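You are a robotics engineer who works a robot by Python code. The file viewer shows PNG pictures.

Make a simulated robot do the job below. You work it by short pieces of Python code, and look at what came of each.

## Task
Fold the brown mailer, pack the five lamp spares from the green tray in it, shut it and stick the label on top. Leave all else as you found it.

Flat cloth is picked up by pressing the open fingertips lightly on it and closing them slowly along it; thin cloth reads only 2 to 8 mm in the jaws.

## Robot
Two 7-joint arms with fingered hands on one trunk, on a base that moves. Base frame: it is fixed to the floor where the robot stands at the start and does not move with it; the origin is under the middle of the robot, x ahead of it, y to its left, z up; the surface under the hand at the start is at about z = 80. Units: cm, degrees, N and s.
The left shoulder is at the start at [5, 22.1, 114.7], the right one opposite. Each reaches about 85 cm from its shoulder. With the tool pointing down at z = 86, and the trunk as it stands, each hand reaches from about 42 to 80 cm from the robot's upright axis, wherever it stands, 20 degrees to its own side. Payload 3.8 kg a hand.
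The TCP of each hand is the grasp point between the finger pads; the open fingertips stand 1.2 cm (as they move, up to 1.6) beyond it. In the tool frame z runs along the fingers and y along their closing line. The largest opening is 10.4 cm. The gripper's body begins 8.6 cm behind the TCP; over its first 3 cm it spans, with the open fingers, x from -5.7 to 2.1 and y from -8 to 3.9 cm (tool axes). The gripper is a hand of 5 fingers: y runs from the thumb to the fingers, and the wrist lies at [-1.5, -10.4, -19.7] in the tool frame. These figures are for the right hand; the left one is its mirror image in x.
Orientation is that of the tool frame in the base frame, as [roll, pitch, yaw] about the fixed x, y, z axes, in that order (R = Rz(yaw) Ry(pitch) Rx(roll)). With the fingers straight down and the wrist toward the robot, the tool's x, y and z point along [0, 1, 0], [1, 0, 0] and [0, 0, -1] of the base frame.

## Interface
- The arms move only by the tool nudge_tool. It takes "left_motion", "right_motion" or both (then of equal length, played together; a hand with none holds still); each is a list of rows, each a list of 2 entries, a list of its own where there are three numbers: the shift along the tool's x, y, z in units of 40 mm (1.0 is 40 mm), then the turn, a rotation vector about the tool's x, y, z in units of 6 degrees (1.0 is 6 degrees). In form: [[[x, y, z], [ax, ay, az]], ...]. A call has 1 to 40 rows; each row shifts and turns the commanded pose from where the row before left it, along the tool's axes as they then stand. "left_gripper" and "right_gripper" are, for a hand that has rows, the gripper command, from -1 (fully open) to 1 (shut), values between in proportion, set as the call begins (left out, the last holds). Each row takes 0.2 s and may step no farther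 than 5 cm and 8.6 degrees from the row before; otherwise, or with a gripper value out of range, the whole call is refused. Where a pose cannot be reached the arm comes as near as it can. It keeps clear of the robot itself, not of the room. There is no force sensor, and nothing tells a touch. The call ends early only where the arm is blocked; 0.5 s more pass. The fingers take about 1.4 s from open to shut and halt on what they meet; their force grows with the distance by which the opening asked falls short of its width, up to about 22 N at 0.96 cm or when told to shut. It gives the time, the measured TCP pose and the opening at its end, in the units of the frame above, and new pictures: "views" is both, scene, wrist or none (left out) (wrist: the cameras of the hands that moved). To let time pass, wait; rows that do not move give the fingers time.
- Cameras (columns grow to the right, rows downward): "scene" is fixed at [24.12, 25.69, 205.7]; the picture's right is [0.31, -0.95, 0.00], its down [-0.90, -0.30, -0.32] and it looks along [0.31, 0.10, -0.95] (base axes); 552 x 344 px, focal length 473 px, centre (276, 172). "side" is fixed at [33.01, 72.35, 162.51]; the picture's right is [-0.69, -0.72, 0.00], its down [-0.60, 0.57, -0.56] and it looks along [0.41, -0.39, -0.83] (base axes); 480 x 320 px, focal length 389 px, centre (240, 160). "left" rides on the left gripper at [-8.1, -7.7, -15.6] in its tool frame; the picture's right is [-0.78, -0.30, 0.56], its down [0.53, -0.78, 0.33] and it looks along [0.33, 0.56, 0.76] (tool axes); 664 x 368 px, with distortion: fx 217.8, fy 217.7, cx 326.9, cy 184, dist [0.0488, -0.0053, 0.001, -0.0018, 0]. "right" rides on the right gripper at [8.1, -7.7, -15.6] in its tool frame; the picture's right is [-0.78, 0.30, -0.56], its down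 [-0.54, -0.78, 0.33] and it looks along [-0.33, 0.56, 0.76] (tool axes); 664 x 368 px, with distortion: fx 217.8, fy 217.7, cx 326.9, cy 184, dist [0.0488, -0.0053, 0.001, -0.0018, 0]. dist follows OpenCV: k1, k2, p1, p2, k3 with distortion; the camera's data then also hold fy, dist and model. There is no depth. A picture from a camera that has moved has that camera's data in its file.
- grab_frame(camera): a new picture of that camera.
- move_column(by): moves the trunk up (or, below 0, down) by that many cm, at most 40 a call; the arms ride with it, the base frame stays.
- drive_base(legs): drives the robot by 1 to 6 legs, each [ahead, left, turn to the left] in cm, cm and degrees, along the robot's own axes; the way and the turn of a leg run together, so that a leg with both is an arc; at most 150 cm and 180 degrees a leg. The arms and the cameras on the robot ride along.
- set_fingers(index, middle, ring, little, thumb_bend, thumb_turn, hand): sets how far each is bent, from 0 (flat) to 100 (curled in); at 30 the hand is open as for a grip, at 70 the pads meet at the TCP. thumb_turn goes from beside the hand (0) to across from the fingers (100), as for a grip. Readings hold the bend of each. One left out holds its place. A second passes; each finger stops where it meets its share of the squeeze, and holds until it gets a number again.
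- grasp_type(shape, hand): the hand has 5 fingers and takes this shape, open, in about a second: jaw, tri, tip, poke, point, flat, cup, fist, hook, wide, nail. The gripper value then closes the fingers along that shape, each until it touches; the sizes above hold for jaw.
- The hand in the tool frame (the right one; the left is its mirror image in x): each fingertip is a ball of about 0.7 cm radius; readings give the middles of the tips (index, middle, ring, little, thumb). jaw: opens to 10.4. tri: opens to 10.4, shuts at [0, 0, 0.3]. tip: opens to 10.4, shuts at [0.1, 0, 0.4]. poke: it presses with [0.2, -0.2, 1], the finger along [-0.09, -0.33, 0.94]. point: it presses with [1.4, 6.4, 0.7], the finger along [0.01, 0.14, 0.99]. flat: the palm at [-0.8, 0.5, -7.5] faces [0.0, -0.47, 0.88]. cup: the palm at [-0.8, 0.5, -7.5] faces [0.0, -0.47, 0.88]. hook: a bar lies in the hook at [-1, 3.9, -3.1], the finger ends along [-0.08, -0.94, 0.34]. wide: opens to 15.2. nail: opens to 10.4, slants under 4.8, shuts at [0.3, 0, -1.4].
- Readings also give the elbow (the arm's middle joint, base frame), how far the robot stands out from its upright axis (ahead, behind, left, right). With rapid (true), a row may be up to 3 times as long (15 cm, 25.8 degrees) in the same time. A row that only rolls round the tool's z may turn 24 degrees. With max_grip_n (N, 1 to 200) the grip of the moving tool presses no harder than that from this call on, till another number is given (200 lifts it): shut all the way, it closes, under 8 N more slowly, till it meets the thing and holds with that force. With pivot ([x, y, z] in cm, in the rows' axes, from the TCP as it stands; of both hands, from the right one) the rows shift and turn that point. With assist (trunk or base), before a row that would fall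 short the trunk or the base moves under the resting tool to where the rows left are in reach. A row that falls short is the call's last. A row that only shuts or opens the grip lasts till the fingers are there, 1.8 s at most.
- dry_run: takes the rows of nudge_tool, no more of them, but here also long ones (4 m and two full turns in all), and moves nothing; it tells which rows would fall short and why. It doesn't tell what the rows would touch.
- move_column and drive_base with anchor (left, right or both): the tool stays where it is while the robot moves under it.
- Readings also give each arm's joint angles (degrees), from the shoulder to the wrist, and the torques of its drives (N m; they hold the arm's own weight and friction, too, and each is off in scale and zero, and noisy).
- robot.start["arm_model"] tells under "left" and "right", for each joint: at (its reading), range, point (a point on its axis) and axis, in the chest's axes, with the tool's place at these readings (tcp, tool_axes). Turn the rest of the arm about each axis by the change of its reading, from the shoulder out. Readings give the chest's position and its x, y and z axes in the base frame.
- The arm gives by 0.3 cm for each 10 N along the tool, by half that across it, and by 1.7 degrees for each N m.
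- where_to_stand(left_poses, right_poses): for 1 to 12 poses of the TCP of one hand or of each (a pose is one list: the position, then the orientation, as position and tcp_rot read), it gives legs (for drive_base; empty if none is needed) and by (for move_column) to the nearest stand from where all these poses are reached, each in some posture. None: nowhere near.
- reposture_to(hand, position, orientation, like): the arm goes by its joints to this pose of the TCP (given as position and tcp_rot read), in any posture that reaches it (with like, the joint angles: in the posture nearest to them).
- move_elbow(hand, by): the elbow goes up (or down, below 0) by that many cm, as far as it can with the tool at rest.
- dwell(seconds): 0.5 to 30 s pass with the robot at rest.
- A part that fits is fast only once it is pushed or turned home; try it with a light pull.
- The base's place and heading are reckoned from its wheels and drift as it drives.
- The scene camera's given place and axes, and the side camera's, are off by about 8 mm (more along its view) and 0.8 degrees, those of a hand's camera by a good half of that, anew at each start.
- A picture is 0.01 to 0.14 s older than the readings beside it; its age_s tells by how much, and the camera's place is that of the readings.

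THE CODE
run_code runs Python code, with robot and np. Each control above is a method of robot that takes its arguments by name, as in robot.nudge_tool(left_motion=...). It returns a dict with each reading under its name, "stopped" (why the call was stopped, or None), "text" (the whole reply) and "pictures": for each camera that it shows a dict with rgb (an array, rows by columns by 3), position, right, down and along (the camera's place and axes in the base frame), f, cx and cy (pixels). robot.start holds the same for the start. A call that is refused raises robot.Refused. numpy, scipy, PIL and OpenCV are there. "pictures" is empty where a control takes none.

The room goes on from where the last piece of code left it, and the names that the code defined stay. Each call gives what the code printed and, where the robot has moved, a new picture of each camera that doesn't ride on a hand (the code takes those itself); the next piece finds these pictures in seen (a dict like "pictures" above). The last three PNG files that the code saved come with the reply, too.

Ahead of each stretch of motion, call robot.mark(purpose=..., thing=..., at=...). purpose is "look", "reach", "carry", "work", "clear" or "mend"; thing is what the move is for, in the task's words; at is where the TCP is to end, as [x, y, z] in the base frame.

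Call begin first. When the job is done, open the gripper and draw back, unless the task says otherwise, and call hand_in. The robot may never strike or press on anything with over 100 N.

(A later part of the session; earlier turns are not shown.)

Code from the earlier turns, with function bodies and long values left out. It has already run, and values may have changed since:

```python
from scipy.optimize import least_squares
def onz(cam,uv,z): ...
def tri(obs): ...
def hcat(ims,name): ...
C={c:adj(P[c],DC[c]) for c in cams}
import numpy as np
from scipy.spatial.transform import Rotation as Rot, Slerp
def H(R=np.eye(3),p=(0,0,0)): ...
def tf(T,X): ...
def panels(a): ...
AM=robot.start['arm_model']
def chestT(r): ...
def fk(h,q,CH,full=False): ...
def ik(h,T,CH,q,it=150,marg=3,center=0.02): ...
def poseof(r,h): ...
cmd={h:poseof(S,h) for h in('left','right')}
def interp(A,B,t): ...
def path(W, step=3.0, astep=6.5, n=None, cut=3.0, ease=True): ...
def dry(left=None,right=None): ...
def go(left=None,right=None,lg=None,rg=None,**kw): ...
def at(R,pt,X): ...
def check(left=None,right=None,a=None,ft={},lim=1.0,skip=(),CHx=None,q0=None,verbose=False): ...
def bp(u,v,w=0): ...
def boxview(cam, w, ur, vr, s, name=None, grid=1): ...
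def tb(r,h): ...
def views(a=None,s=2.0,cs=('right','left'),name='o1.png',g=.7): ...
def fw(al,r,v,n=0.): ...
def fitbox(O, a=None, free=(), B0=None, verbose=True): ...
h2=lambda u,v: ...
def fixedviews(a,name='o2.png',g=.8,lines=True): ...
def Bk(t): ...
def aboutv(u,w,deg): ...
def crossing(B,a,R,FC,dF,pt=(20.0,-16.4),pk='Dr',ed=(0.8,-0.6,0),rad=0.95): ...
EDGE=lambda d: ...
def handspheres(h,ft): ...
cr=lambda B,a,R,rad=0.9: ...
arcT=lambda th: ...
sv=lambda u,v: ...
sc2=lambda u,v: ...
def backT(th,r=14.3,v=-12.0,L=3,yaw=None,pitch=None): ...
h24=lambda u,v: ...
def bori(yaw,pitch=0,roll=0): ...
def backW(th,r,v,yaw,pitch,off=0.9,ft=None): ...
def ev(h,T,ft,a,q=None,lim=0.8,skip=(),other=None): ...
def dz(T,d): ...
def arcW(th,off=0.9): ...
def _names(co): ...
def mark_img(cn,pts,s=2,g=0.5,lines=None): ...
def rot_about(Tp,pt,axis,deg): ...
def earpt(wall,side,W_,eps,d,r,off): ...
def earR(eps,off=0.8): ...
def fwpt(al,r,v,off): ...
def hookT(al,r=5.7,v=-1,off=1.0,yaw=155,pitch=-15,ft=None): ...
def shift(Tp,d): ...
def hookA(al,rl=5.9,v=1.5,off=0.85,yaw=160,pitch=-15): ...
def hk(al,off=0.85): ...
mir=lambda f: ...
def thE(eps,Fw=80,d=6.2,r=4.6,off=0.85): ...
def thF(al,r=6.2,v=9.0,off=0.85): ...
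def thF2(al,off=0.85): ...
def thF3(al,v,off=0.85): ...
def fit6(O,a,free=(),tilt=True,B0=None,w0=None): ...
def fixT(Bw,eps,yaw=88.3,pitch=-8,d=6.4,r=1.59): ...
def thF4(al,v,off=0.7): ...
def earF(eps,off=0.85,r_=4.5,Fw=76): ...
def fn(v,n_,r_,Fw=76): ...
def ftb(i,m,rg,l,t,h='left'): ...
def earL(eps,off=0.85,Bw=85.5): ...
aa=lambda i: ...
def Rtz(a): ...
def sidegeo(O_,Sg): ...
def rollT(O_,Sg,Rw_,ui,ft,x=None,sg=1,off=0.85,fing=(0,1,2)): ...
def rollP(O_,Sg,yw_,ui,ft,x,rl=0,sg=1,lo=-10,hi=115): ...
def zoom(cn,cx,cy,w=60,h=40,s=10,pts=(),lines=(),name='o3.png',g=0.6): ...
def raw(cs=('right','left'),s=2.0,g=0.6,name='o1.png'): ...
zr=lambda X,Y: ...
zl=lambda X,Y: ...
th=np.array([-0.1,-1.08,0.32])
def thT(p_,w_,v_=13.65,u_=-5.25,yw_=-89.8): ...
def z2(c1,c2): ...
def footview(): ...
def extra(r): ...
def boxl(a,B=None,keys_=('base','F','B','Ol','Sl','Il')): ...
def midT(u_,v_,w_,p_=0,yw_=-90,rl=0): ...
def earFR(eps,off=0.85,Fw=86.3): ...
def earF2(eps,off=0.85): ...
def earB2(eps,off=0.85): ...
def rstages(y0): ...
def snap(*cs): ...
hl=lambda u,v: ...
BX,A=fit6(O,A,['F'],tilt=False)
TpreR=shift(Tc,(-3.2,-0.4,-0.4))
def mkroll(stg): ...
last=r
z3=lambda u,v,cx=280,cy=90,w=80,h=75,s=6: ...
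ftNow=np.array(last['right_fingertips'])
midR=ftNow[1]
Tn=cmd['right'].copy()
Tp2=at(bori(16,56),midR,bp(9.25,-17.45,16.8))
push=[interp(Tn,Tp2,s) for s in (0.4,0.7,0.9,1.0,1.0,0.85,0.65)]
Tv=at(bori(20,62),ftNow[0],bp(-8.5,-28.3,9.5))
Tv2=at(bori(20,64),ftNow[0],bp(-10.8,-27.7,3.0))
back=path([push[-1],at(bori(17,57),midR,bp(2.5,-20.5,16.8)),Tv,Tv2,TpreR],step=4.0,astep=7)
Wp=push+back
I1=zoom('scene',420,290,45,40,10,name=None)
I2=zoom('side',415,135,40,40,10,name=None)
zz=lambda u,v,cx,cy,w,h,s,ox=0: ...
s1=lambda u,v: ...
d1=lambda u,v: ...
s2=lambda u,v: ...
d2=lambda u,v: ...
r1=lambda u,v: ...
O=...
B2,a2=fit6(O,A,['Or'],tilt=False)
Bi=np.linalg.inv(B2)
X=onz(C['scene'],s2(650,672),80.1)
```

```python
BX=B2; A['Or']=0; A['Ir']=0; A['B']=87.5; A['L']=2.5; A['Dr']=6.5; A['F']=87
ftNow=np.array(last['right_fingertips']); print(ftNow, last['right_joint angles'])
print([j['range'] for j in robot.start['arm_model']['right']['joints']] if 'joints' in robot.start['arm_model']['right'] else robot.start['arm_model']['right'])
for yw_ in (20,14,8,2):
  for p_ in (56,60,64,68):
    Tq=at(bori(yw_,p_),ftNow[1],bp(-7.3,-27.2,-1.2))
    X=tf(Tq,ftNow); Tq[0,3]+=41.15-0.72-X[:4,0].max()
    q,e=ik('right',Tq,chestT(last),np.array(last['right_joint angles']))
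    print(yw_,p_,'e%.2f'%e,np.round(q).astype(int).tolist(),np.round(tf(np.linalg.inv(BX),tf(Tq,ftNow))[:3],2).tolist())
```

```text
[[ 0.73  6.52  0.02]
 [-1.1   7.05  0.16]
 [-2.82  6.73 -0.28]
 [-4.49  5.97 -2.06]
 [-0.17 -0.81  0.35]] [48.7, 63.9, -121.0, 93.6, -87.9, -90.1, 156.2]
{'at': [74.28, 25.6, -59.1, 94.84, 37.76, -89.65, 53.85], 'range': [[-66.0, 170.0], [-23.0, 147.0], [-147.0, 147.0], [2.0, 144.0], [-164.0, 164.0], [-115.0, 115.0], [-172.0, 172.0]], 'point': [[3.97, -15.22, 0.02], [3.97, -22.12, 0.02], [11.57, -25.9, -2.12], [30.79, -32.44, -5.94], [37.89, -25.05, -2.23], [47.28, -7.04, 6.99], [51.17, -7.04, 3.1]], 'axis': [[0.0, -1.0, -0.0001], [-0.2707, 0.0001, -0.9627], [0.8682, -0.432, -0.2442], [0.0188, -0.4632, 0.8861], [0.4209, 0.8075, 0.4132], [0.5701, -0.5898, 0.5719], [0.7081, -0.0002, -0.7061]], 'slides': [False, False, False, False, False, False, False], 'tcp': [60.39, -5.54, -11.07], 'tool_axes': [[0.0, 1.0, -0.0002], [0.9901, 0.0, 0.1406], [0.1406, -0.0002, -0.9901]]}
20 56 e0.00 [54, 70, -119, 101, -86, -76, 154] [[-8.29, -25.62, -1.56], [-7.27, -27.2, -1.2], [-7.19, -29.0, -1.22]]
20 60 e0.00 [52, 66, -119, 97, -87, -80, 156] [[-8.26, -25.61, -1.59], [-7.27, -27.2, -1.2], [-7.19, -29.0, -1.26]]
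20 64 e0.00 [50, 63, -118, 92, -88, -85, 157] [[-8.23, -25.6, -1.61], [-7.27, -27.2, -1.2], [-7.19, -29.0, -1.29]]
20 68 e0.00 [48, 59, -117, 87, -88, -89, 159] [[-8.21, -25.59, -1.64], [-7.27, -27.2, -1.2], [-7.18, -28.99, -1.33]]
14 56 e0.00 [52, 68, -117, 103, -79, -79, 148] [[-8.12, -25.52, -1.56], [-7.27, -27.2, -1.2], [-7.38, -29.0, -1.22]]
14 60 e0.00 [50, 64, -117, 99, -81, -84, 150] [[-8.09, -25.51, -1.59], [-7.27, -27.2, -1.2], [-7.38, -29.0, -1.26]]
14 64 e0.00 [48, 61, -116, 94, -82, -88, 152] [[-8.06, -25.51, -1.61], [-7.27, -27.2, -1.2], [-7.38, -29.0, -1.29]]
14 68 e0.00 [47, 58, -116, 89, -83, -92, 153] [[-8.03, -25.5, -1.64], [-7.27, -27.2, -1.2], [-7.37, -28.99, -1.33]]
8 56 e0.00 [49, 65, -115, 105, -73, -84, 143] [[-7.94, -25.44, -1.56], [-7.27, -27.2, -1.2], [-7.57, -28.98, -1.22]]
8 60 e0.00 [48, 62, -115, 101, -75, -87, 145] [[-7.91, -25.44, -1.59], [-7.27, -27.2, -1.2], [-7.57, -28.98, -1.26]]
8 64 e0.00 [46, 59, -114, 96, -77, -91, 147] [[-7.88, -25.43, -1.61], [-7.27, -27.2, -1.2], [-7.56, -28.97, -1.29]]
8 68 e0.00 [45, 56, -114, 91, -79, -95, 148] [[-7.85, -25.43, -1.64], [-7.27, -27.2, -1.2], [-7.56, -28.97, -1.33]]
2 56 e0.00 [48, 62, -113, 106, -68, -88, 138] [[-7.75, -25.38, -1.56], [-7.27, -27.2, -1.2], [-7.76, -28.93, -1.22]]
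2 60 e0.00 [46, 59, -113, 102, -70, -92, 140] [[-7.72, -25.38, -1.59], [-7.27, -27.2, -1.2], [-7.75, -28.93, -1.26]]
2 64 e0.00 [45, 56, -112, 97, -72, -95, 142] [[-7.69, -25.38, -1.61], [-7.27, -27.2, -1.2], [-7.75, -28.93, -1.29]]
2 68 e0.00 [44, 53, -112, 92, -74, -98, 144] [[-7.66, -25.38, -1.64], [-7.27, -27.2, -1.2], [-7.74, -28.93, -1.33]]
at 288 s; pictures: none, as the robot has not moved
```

```python
midR=ftNow[1]
Tc2=at(bori(12,64),midR,bp(-7.33,-27.1,-1.35))
Tu1=at(bori(12,64),midR,bp(-7.33,-27.1,0.0))
Tu2=at(bori(13,64),midR,bp(-7.25,-27.1,1.1))
Tu3=at(bori(15,65),midR,bp(-6.3,-27.3,1.8))
stg=[(12,12,19,66,-6.6,5.2),(25,25,26,69,-6.1,5.3),(35,33,34,72,-5.8,5.3),(44,38,48,74,-5.7,5.3)]
RSa=mkroll(stg)
Wp=[interp(cmd['right'],Tc2,0.55),Tc2,Tc2,Tu1,Tu2,Tu3]+path([Tu3]+RSa,step=2.2,astep=7,cut=1.0,ease=False)
print(len(Wp),dry(right=Wp)[:100])
robot.mark(purpose='work',thing='brown mailer right side wall',at=list(np.round(Wp[-1][:3,3],1)))
r=go(right=Wp)
A['Or']=44;A['Ir']=38
snap('left','right','scene','side'); views(A); fixedviews(A)
print(tb(last,'right'))
```

```text
12 12 19 66 k0 x 5.2 | thumb r 13.6 off 7.0 u -8.9 | idx [26.   3.1] th [27.6 -4. ] [38.8 -8.8 77.1]
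25 25 26 69 k0 x 5.3 | thumb r 11.9 off 5.7 u -7.8 | idx [24.3  7.2] th [26.  -0.1] [39.9 -7.3 81. ]
35 33 34 72 k0 x 5.3 | thumb r 10.4 off 4.6 u -7.0 | idx [22.2  9.5] th [23.9  2.1] [41.  -5.4 83.3]
44 38 48 74 k0 x 5.3 | thumb r 9.1 off 3.7 u -6.2 | idx [20.1 11. ] th [21.9  3.6] [41.8 -3.5 84.7]
13 right hand would fall short: row 13 (row 13: joint 3, 7 at its end (1 is at the shoulder); short by 
>> None ['right hand out of reach, approached as far as the arm can: row 13 (row 13: joint 3, 7 at its end (1 is at the shoulder); short by 1.0 cm and 6.0 degrees)', "right joints allow a turn about the tool's z of: [0.0, -90.0]"]
left [47.08, 30.5, 81.92] [-176.3, -0.6, -7.9] off [-0.05  0.07  0.6 ] 1.4 gap 0.53 q [58, 28, -47, 77, 81, -85, -66]
right [41.26, -4.05, 84.32] [106.4, 0.0, 126.0] off [-0.58 -0.56 -0.41] 5.8 gap 6.26 q [87, 63, -146, 97, -99, -84, 173]
[[ -5.96 -20.86  10.75]
 [ -4.5  -21.79  10.62]
 [ -3.85 -23.45  10.66]
 [ -4.15 -25.98  10.43]
 [ -6.76 -22.52   3.24]]
at 292 s; pictures: scene, side, o1.png, o2.png
```

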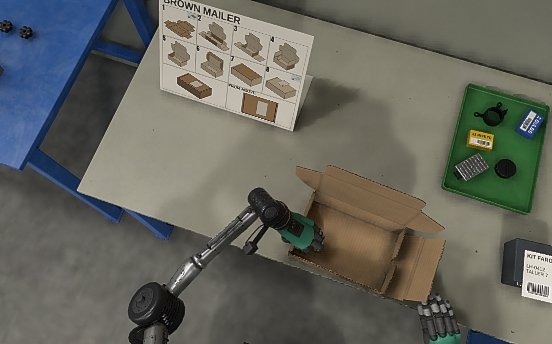

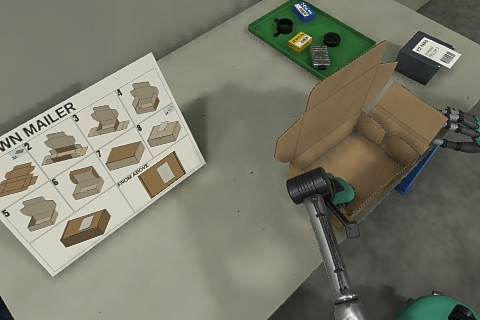

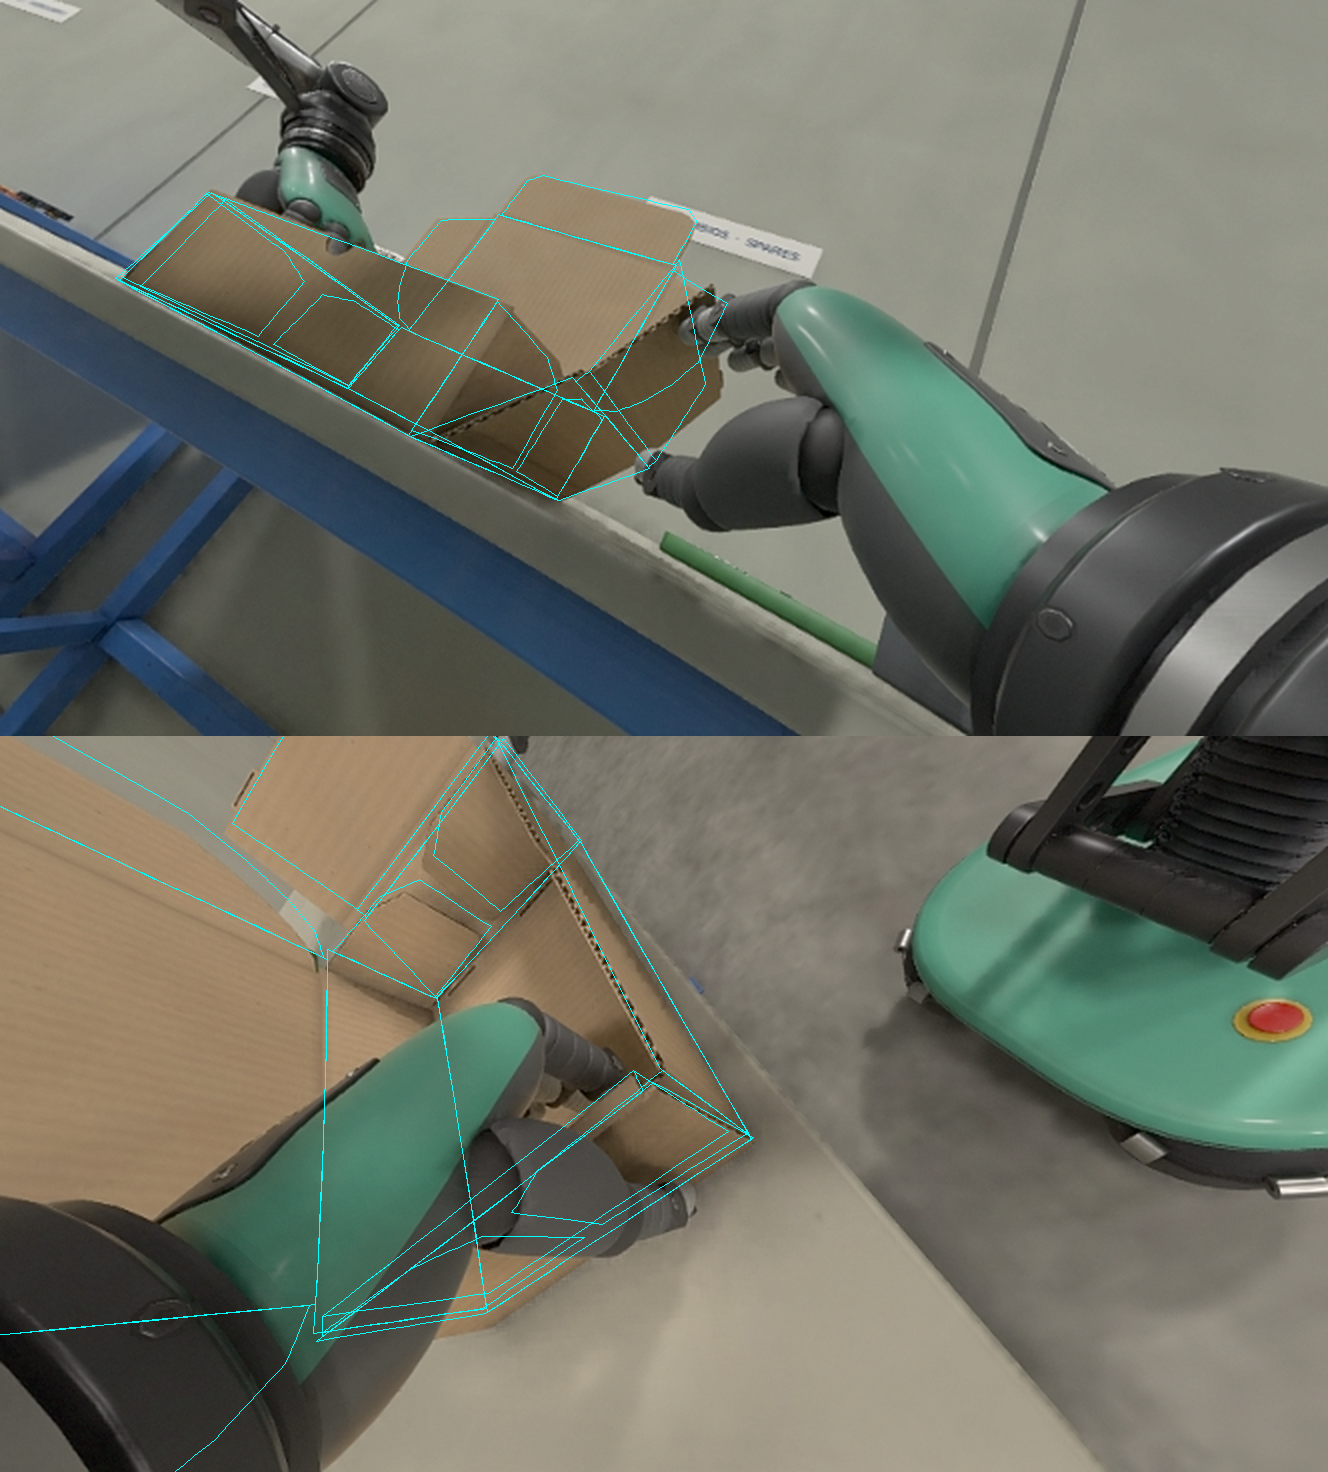

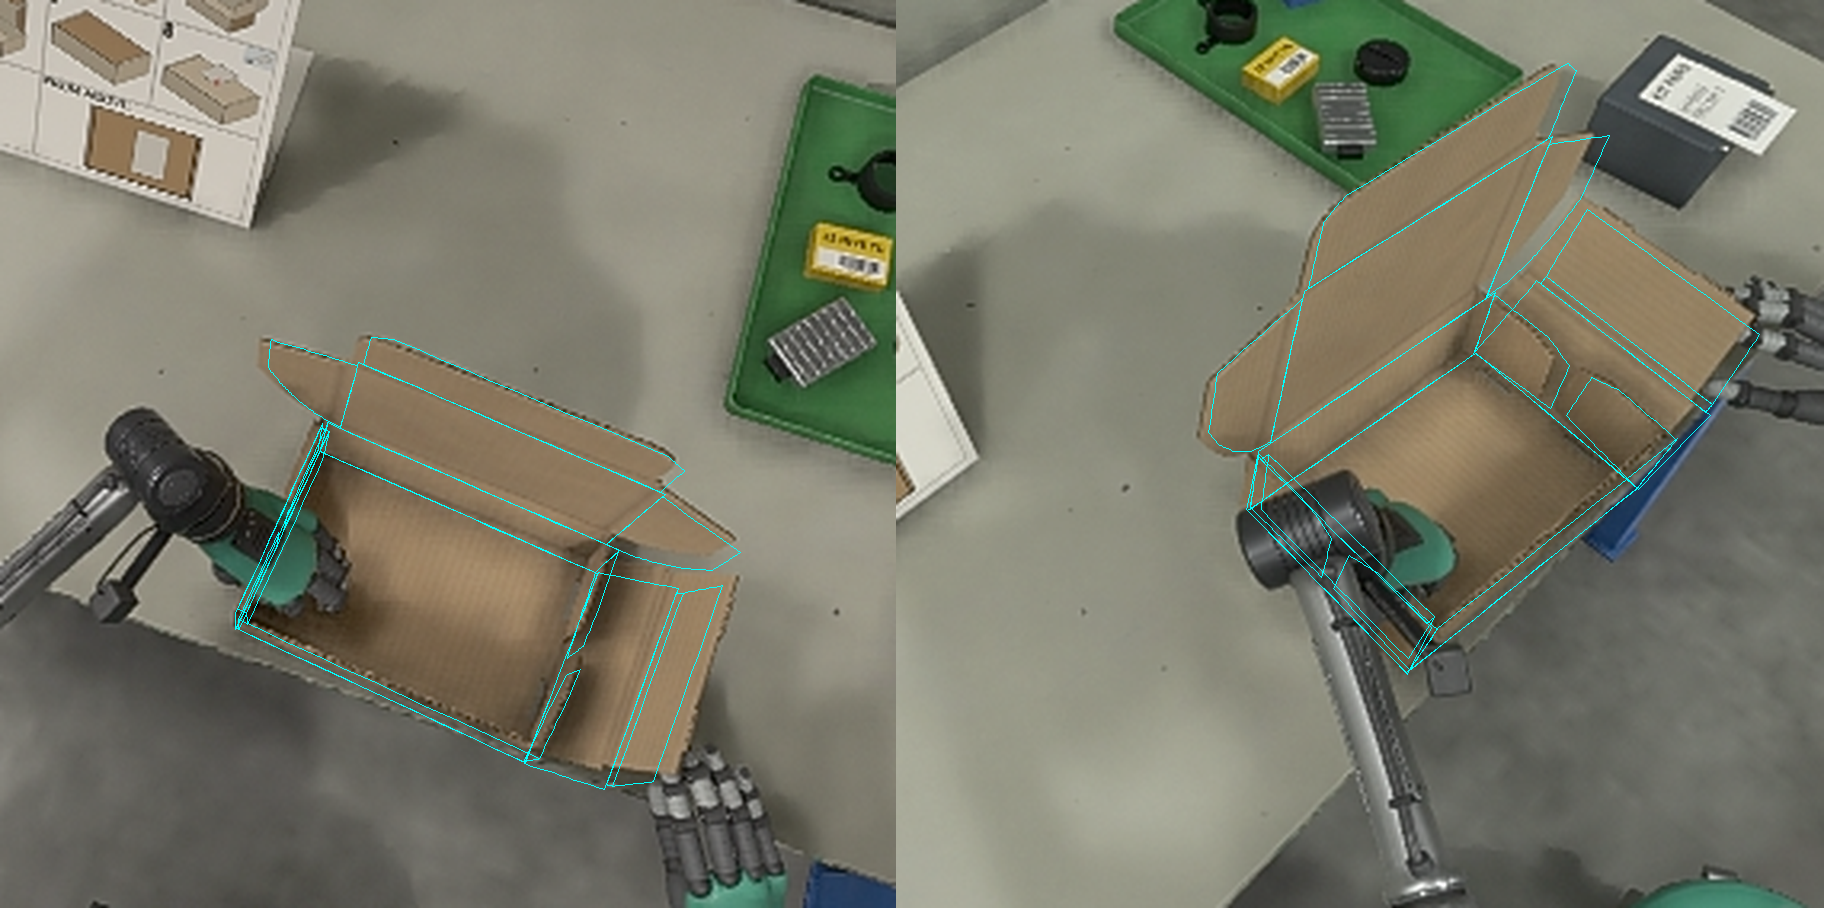

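```python
O=[('scene',sc2(739,576),'Ir',7.8,-28.05),('scene',sc2(679,775),'Ir',-7.8,-28.05),('side',sv(1584,197),'Ir',7.8,-28.05),('side',sv(1753,318),'Ir',-7.8,-28.05),
   ('left',hl(753,1141),'Ol',-8.55,12.78),('right',h2(713,286),'Ir',-7.8,-28.05),('right',h2(445,437),'Or',-8.55,-12.78),('right',h2(513,305),'F',-15.85,-12.55),('right',h2(122,276),'Ol',-8.55,12.78),
   ('left',hl(227,829),'Ir',7.8,-28.05),('left',hl(316,957),'B',16.0,-11.45),('scene',sc2(607,541),'B',16.0,-12.55),('right',h2(578,374),'Or',-8.55,-20.33),
   ('scene',sc2(735,541),'Dr',29.6,-18.15),('side',sv(1594,133),'Dr',29.6,-18.15),('scene',sc2(264,339),'Dl',29.6,18.15),('side',sv(1208,380),'Dl',29.6,18.15)]
B2,a2=fit6(O,A,['Or','Ir','F','B','L','Dr'],tilt=False)
BX=B2; A.update(a2)
Pn=panels(A); print(np.round(Pn['Dr'][1],2)); print(np.round(Pn['Ir'][1],2))
print(tb(last,'right')); print(tb(last,'left')); print(cmd['right'][:3,3],last['right_elbow'])
views(A)
```

```text
fit [51.15 17.49 -4.19  0.   -0.   -0.   53.47 10.03 84.32 91.83 -4.47 10.78] ['Or', 'Ir', 'F', 'B', 'L', 'Dr']
 res [[0.0, -0.0], [-0.1, -0.1], [-0.1, -0.0], [0.1, -0.1], [-0.2, -0.3], [-0.3, 0.0], [-0.8, 0.4], [-0.2, 0.2], [-0.2, 0.5], [0.2, 0.5], [0.7, 0.8], [0.5, 0.2], [0.0, -0.3], [0.2, -0.0], [0.2, -0.1], [0.1, -0.0], [0.2, -0.1]]
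[[  8.22 -11.45   7.75]
 [  7.87 -13.41   8.36]
 [  7.61 -15.18   9.98]
 [  7.41 -16.75  12.19]
 [  7.29 -18.03  14.9 ]
 [  7.59 -18.03  21.19]
 [  8.94 -11.45  23.38]]
[[ -8.15 -17.67   6.71]
 [  8.15 -17.67   6.71]
 [  7.8  -20.92  13.24]
 [ -7.8  -20.92  13.24]]
[[ -7.24 -20.64  10.75]
 [ -5.82 -21.62  10.62]
 [ -5.23 -23.31  10.66]
 [ -5.62 -25.82  10.43]
 [ -8.1  -22.27   3.24]]
[[-5.44 11.68  1.81]
 [-4.02  6.88  0.84]
 [-2.66  6.44  1.38]
 [-1.15  6.61  3.35]
 [-5.05 13.65  1.31]]
[41.84 -3.49 84.73] [14.06, -27.39, 109.35]
at 292 s; pictures: o1.png
```

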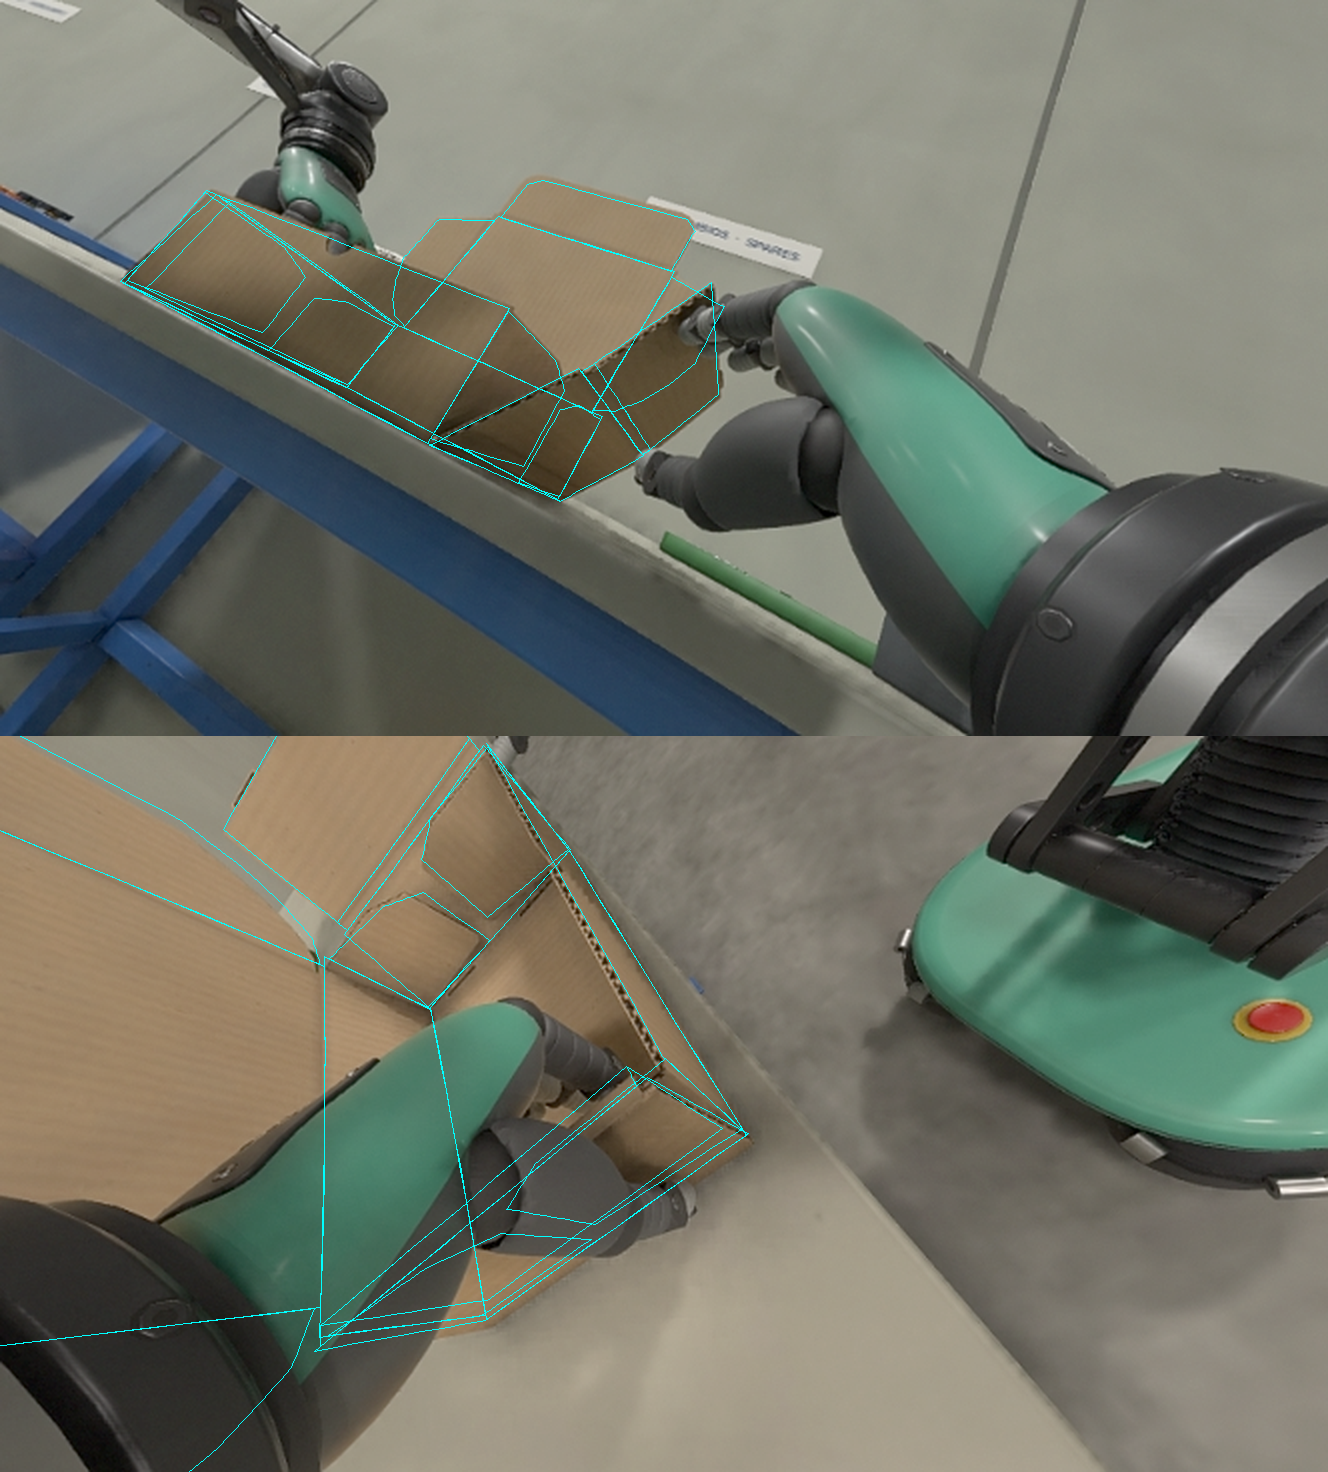

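```python
cmd['right']=poseof(last,'right')
ftrR=np.array([[0.7,6.7,-0.05],[-1.1,6.95,0.12],[-2.8,6.8,-0.27],[-4.47,6.1,-2.1],[-0.17,-0.83,0.35]])
stg=[(58,24,50,67,-7.0,5.3),(66,34,62,60,-6.7,5.25),(77,48,76,53,-6.4,5.2),(88,64,87,None,-6.1,5.1),(88.5,80,89,None,-6.0,5.0),(88.5,92,90,None,-6.0,5.0)]
RSb=mkroll(stg)
Wp=path([cmd['right']]+RSb,step=2.0,astep=6.5,cut=1.0,ease=False)
print(len(Wp),dry(right=Wp)[:700])
q=None
for (O_,Sg,*_),Tq in zip(stg,RSb):
    a_=dict(A,Or=O_,Ir=Sg); q=ev('right',Tq,ftrR,a_,q,lim=1.0)
```

```text
58 24 50 67 k0 x 5.3 | thumb r 8.8 off 4.4 u -8.0 | idx [18.6 12.2] th [21.1  5.1] [41.5 -2.9 86.3]
66 34 62 60 k0 x 5.3 | thumb r 8.3 off 3.4 u -7.5 | idx [15.9 13. ] th [19.3  6.2] [42.1 -1.  87.3]
77 48 76 53 k0 x 5.2 | thumb r 7.2 off 2.0 u -6.6 | idx [12.  12.8] th [16.3  6.6] [43.3  1.9 87.7]
88 64 87 None p43 k1 x 5.3 | thumb r 6.0 off 0.8 u -5.5 | idx [ 8.6 11.4] th [13.8  5.9] [44.5  4.5 87. ]
88.5 80 89 None p35 k1 x 5.3 | thumb r 5.4 off 0.8 u -5.2 | idx [ 7.8 10. ] th [13.8  5.4] [44.8  4.6 86.4]
88.5 92 90 None p30 k1 x 5.3 | thumb r 4.8 off 0.8 u -5.1 | idx [7.4 8.9] th [13.8  4.8] [44.9  4.7 85.7]
11 right hand would fall short: row 1, 2, 3, 4, 5, 6, 7, 8, 9, 10 (row 1: joint 3, 7 at its end (1 is at the shoulder); short by 1.0 cm and 6.0 degrees; another posture of the arm reaches the last pose; with assist the robot looks for a place from which the rows are in reach)
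right fingertips at the last pose, as now bent (base frame): [[45.1, 10.3, 88.8], [46.5, 10.8, 88.8], [48.2, 10.3, 89.3], [49.8, 8.6, 90.5], [45.1, 4.2, 85.0]]
  e3.2 [93, 70, -144, 106, -105, -69, 169] Ir/index_tip 0.1; Ir/index 0.7
  e6.0 [100, 72, -144, 110, -109, -57, 169] Ir/index_tip 0.1; Ir/middle_tip 0.7; Ir/index 0.9
  e8.8 [105, 68, -144, 111, -111, -46, 169] Ir/index_tip 0.1; Ir/middle_tip 0.3; Ir/ring_tip 1.0; Ir/index 1.0
  e10.6 [110, 63, -144, 113, -110, -31, 169] Ir/middle_tip 0.1; Or/thumb_tip 0.1; Ir/index_tip 0.1; Fr/thumb_tip 0.2; Ir/ring_tip 0.4; Ir/index 1.0; Or/thumb 1.0
  e10.6 [115, 61, -144, 115, -107, -18, 169] Or/thumb_tip 0.1; Ir/middle_tip 0.1; Fr/thumb_tip 0.1; Ir/index_tip 0.1; Ir/ring_tip 0.4; Ir/index 0.9; Or/thumb 0.9; Fr/thumb 1.0
  e10.4 [117, 60, -144, 115, -106, -12, 169] Or/thumb_tip 0.1; Ir/middle_tip 0.1; Ir/index_tip 0.1; Fr/thumb_tip 0.1; Ir/ring_tip 0.3; Ir/index 0.8; Or/thumb 0.9; Fr/thumb 0.9; Ir/middle 1.0
at 292 s; pictures: scene, side
```

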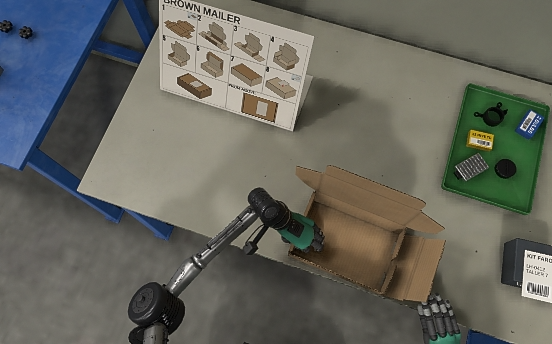

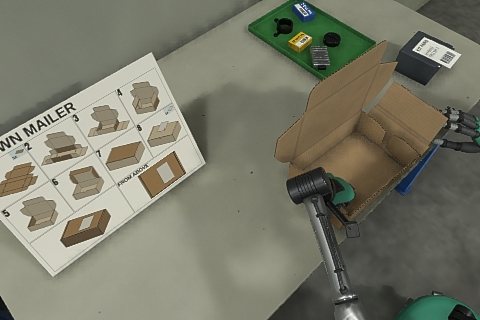

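```python
import inspect
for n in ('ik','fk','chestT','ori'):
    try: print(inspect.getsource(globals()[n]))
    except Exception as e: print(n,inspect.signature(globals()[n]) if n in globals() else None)
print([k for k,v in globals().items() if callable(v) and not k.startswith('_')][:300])
print(type(AM), AM.keys() if hasattr(AM,'keys') else None)
```

```text
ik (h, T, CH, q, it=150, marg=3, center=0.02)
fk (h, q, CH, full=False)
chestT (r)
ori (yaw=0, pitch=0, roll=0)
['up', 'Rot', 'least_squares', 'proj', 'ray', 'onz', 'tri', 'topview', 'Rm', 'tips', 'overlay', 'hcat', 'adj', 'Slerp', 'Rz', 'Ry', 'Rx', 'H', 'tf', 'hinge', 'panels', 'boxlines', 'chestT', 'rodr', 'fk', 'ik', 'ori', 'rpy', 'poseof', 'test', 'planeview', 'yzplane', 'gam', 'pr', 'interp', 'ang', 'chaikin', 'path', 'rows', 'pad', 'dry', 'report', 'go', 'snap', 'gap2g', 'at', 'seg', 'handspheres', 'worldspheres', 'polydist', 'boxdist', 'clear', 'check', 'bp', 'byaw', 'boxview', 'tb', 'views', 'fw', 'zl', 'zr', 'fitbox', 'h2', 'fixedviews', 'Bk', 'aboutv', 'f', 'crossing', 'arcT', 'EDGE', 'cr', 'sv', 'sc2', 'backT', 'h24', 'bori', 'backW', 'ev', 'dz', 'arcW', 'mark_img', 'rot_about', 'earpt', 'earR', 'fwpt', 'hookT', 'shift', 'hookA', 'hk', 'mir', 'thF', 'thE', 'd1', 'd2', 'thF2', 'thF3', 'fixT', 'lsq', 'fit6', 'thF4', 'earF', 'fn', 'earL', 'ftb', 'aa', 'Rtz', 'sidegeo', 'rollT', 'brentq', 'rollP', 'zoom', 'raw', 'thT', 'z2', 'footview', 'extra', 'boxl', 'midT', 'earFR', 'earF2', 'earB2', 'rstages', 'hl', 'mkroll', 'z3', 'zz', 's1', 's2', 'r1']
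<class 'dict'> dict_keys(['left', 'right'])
at 292 s; pictures: none, as the robot has not moved
```

```python
CHn=chestT(last)
LIM=np.array(robot.start['arm_model']['right']['range'])
def perr(h,q,Tq,CH):
    F=fk(h,q,CH); return np.r_[F[:3,3]-Tq[:3,3],np.degrees(Rot.from_matrix(F[:3,:3]@Tq[:3,:3].T).as_rotvec())*0.3]
def ikq3(h,Tq,q3,seed,CH=None):
    CH=CHn if CH is None else CH
    ix=[0,1,3,4,5,6]
    def f_(x):
        q=np.zeros(7); q[ix]=x; q[2]=q3; return perr(h,q,Tq,CH)
    s=least_squares(f_,np.array(seed,float)[ix]); q=np.zeros(7); q[ix]=s.x; q[2]=q3
    return q,np.abs(s.fun).max()
def scan(h,Tq,seed,q3s):
    q=np.array(seed,float)
    for q3 in q3s:
        q,e=ikq3(h,Tq,q3,q)
        out=fk(h,q,CHn,True)
        print('   ',np.round(q).astype(int).tolist(),'e%.1f'%e)
qn=np.array(last['right_joint angles'])
print('now'); scan('right',cmd['right'],qn,[-146,-130,-110,-90,-70,-50,-30,-10])
Tend=at(bori(90,-4),th,bp(-5.25,-13.65,2.0))
for nm,Tq in (('st1',RSb[1]),('st3',RSb[3]),('st5',RSb[5]),('end',Tend)):
    print(nm); scan('right',Tq,[100,70,-144,110,-109,-40,175],[-146,-120,-90,-70,-50,-30,-10])
```

```text
now
    [87, 63, -146, 97, -99, -85, 173] e0.0
    [76, 68, -130, 97, -106, -78, 174] e0.0
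    [60, 72, -110, 97, -112, -73, 176] e0.0
    [43, 72, -90, 97, -117, -69, 178] e0.0
    [27, 72, -70, 97, -123, -65, 180] e0.0
    [11, 68, -50, 97, -131, -60, 184] e0.0
    [-3, 61, -30, 97, -143, -54, 192] e0.0
    [-13, 46, -10, 97, -168, -48, 208] e0.0
st1
    [104, 69, -146, 97, -126, -62, 199] e0.0
    [84, 75, -120, 97, -137, -56, 205] e0.0
    [58, 76, -90, 97, -146, -52, 211] e0.0
    [41, 76, -70, 97, -152, -50, 215] e0.0
    [24, 73, -50, 97, -161, -49, 221] e0.0
    [9, 67, -30, 97, -174, -47, 230] e0.0
    [-1, 54, -10, 97, -199, -48, 247] e0.0
st3
    [110, 50, -146, 83, -147, -62, 224] e0.0
    [94, 58, -120, 83, -168, -58, 237] e0.0
    [73, 61, -90, 83, -186, -57, 248] e0.0
    [58, 60, -70, 83, -198, -59, 256] e0.0
    [45, 56, -50, 83, -212, -62, 263] e0.0
    [34, 48, -30, 83, -227, -68, 272] e0.0
    [27, 34, -10, 83, -246, -79, 279] e0.0
st5
    [114, 47, -146, 84, -160, -54, 235] e0.0
    [98, 56, -120, 84, -184, -52, 250] e0.0
    [77, 59, -90, 84, -204, -55, 262] e0.0
    [63, 58, -70, 84, -216, -58, 270] e0.0
    [49, 54, -50, 84, -229, -63, 276] e0.0
    [38, 45, -30, 84, -244, -72, 282] e0.0
    [31, 30, -10, 84, -262, -85, 286] e0.0
end
    [122, 36, -146, 91, -22, 36, 99] e0.0
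    [106, 47, -120, 91, -53, 45, 118] e0.0
    [83, 51, -90, 91, -73, 57, 125] e0.0
    [69, 49, -70, 91, -83, 65, 128] e0.0
    [55, 44, -50, 91, -94, 75, 128] e0.0
    [43, 33, -30, 91, -108, 88, 125] e0.0
    [36, 15, -10, 91, -128, 103, 117] e0.0
at 292 s; pictures: none, as the robot has not moved
```

```python
stg=[(58,24,38,70,-7.15,5.3),(66,34,36,66,-7.05,5.3),(73,44,34,62,-7.0,5.3),(80,55,32,58,-7.0,5.3)]
RSb=mkroll(stg)
Wp=path([cmd['right']]+RSb,step=1.6,astep=6.5,cut=1.0,ease=False)
print(len(Wp),dry(right=Wp)[:400])
q=None
for (O_,Sg,*_),Tq in zip(stg,RSb):
    a_=dict(A,Or=O_,Ir=Sg); q=ev('right',Tq,ftrR,a_,q,lim=1.5)
```

```text
58 24 38 70 k0 x 5.3 | thumb r 8.4 off 4.0 u -8.3 | idx [18.6 12.2] th [20.7  5. ] [41.2 -2.4 86.1]
66 34 36 66 k0 x 5.3 | thumb r 7.6 off 2.5 u -8.7 | idx [15.9 13. ] th [18.1  6. ] [41.1  0.2 87.1]
73 44 34 62 k0 x 5.3 | thumb r 6.8 off 1.0 u -9.2 | idx [13.3 13.1] th [15.8  6.2] [40.9  2.6 87.3]
80 55 32 58 k0 x 5.3 | thumb r 5.9 off -0.4 u -9.6 | idx [10.7 12.5] th [13.4  5.9] [40.6  5.1 87. ]
7 every row is in reach
right fingertips at the last pose, as now bent (base frame): [[43.6, 7.0, 92.4], [44.7, 6.0, 92.6], [45.0, 4.3, 92.9], [44.1, 1.8, 93.2], [40.7, 4.9, 86.1]]
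  e0.0 [89, 70, -141, 106, -100, -74, 168] Ir/index_tip 0.1; Ir/index 0.6; Ir/middle_tip 1.3
  e0.0 [89, 73, -138, 114, -95, -65, 160] Ir/index_tip 0.1; Ir/index 0.6; Ir/middle_tip 1.4
  e0.0 [87, 73, -134, 120, -87, -60, 151] Ir/index_tip 0.1; Or/thumb_tip 0.4; Ir/index 0.6; Sr/thumb_tip 0.8; Or/thumb 1.3; Ir/middle_tip 1.3; Ir/thumb_tip 1.4
  e0.0 [85, 71, -130, 124, -78, -58, 141] Ir/index_tip 0.1; F/thumb_tip 0.3; Fr/thumb_tip 0.3; Or/thumb_tip 0.4; Ir/index 0.6; Or/thumb 1.1; Ir/middle_tip 1.1; F/thumb 1.1; Fr/thumb 1.1; Sr/thumb_tip 1.5
at 292 s; pictures: scene, side
```

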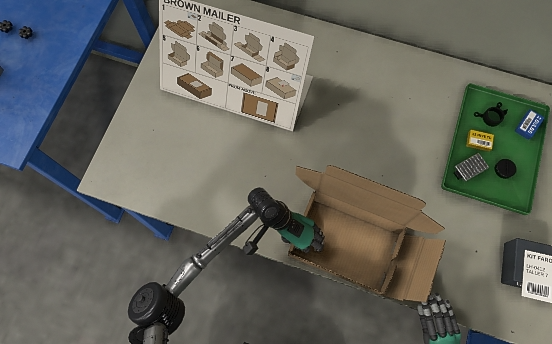

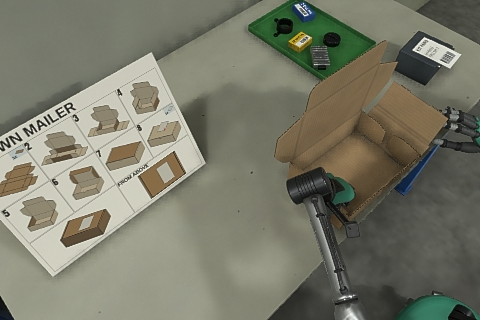

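```python
def rollI(O_,Sg,Rw_,ui,ft,x,sg=-1,off=0.85,fing=(0,1,2)):
    h0,do,no,h2_,di,ni=sidegeo(O_,Sg)
    B_=np.linalg.inv(BX); pts=(B_[:3,:3]@Rw_@ft.T).T; p2=pts[:,1:]*[sg,1]
    dn=(p2[list(fing)]-p2[0])@ni; k=fing[int(np.argmin(dn))]
    t=h2_+x*di+(off-dn.min())*ni-p2[0]
    Tq=H(Rw_,bp(ui-pts[0,0],sg*t[0],t[1]))
    info='k%d x %.1f dn %s| idx %s th u%.1f %s'%(k,(t+p2[k]-h2_)@di,np.round(dn,1),np.round(t+p2[0],1),ui-pts[0,0]+pts[4,0],np.round(t+p2[4],1))
    return Tq,info
def mkI(stg,ft):
    out=[];q=None
    for O_,Sg,yw_,p_,ui,x in stg:
        Tq,info=rollI(O_,Sg,bori(yw_,p_),ui,ft,x); print(O_,Sg,yw_,p_,info); out.append(Tq)
        q=ev('right',Tq,ft,dict(A,Or=O_,Ir=Sg),q,lim=1.0,other=None)
    return out
stg=[(58,24,38,68,-7.15,5.3),(66,34,34,61,-7.05,5.3),(73,44,30,53,-6.95,5.3),(80,55,26,44,-6.85,5.25),(87,68,24,34,-6.75,5.2),(88,80,24,23,-6.65,5.2),(88,90,28,12,-6.5,5.2),(88,92,42,5,-6.4,5.2),(88,92,60,4,-6.2,5.2),(88,93,76,7,-6.0,5.2),(88,95,90,12,-5.9,5.2)]
RSb=mkI(stg,ftrR)
Wp=path([cmd['right']]+RSb,step=1.6,astep=7,cut=1.0,ease=False)
print(len(Wp),dry(right=Wp)[:500])
```

```text
58 24 38 68 k0 x 5.3 dn [0.  1.2 2.8]| idx [18.6 12.2] th u-8.5 [20.8  5.1]
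  e0.0 [90, 72, -141, 108, -100, -70, 168] Ir/index_tip 0.1; Ir/index 0.6
66 34 34 61 k0 x 5.3 dn [0.  1.3 3. ]| idx [15.9 13. ] th u-9.3 [18.4  6.2]
  e0.0 [92, 77, -138, 119, -92, -58, 156] Ir/index_tip 0.1; Ir/index 0.6
73 44 30 53 k0 x 5.3 dn [0.  1.3 2.8]| idx [13.3 13.1] th u-10.2 [16.1  6.8]
  e0.0 [91, 79, -133, 129, -74, -50, 139] Ir/index_tip 0.1; Ir/index 0.6
80 55 26 44 k0 x 5.2 dn [0.  1.1 2.4]| idx [10.8 12.5] th u-11.1 [13.8  6.9]
  e0.0 [92, 77, -129, 136, -50, -50, 119] Ir/index_tip 0.1; Ir/index 0.6
87 68 24 34 k0 x 5.2 dn [0.  0.6 1.6]| idx [ 8.4 11.2] th u-11.9 [11.7  6.6]
  e0.0 [94, 72, -126, 140, -25, -52, 105] Ir/index_tip 0.1; Ir/middle_tip 0.7; Ir/index 0.7
88 80 24 23 k0 x 5.2 dn [0.  0.3 0.9]| idx [ 7.7 10. ] th u-12.5 [11.2  6.7]
  e0.0 [101, 69, -123, 141, -1, -52, 92] Ir/index_tip 0.1; Ir/middle_tip 0.3; Ir/index 0.9; Ir/ring_tip 1.0
88 90 28 12 k1 x 3.7 dn [ 0.  -0.1  0.3]| idx [7.4 9.2] th u-12.5 [11.6  7.2]
  e0.0 [109, 68, -123, 137, 26, -47, 75] Ir/middle_tip 0.1; Ir/index_tip 0.1; Ir/ring_tip 0.5
88 92 42 5 k1 x 4.0 dn [ 0.  -0.1  0.2]| idx [7.3 9.1] th u-11.4 [13.  8.]
  e0.0 [120, 67, -128, 129, 58, -35, 40] Ir/middle_tip 0.1; Ir/index_tip 0.2; Ir/ring_tip 0.4
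88 92 60 4 k1 x 4.5 dn [ 0.  -0.2  0.2]| idx [7.3 9.1] th u-9.2 [14.2  8.2]
  e0.0 [121, 65, -129, 118, 98, -30, -11] Ir/middle_tip 0.1; Ir/index_tip 0.2; Ir/ring_tip 0.4; Or/thumb_tip 0.7; Sr/thumb_tip 0.9
88 93 76 7 k1 x 5.0 dn [ 0.  -0.1  0.2]| idx [7.3 9. ] th u-7.0 [14.7  7.7]
  e0.0 [109, 63, -116, 105, 125, -38, -51] Ir/middle_tip 0.1; Ir/index_tip 0.2; Ir/ring_tip 0.4; Or/thumb_tip 0.9; Sr/thumb_tip 0.9
88 95 90 12 k1 x 5.5 dn [ 0.  -0.1  0.2]| idx [7.3 8.7] th u-5.0 [14.5  6.8]
  e0.0 [98, 58, -106, 91, 140, -51, -77] Ir/middle_tip 0.1; Ir/index_tip 0.2; Ir/ring_tip 0.4; Or/thumb_tip 0.8; Fr/thumb_tip 0.9; Sr/thumb_tip 0.9
21 every row is in reach
right fingertips at the last pose, as now bent (base frame): [[45.2, 10.5, 88.8], [46.7, 10.9, 88.6], [48.3, 10.6, 89.1], [50.0, 9.3, 90.7], [45.2, 3.5, 87.0]]
at 292 s; pictures: scene, side
```

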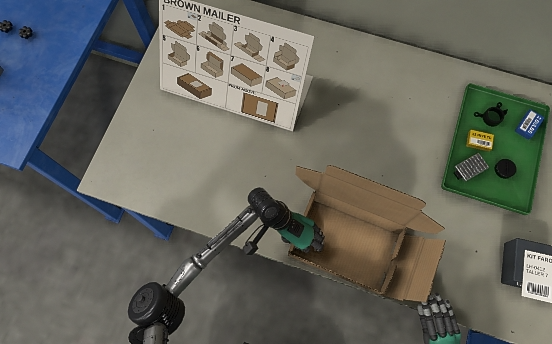

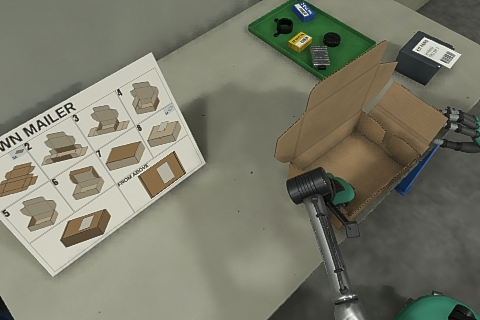

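```python
Wp=path([cmd['right']]+RSb[:2],step=1.2,astep=5,cut=1.0,ease=False)
t_=dry(right=Wp); print(len(Wp),t_[:100])
if t_.startswith('every'):
    robot.mark(purpose='work',thing='brown mailer right side wall',at=list(np.round(Wp[-1][:3,3],1)))
    r=go(right=Wp)
    A['Or']=68;A['Ir']=30
    snap('left','right','scene','side'); views(A); fixedviews(A)
    print(tb(last,'right'))
```

```text
5 every row is in reach
right fingertips at the last pose, as now bent (base frame): [[43.2, 1.9, 92.9
>> None ["right joints allow a turn about the tool's z of: [190.0, -70.0]"]
left [47.08, 30.51, 81.92] [-176.4, -0.5, -7.9] off [-0.05  0.08  0.6 ] 1.4 gap 0.52 q [57, 28, -47, 76, 81, -85, -67]
right [40.52, -0.07, 87.36] [118.9, 0.3, 119.6] off [-0.01 -0.06  0.04] 0.4 gap 5.57 q [89, 78, -135, 119, -92, -57, 156]
[[ -6.73 -16.55  12.65]
 [ -5.71 -17.25  13.12]
 [ -5.27 -18.94  13.2 ]
 [ -5.94 -21.39  13.41]
 [ -9.3  -18.48   6.28]]
at 293 s; pictures: scene, side, o1.png, o2.png
```

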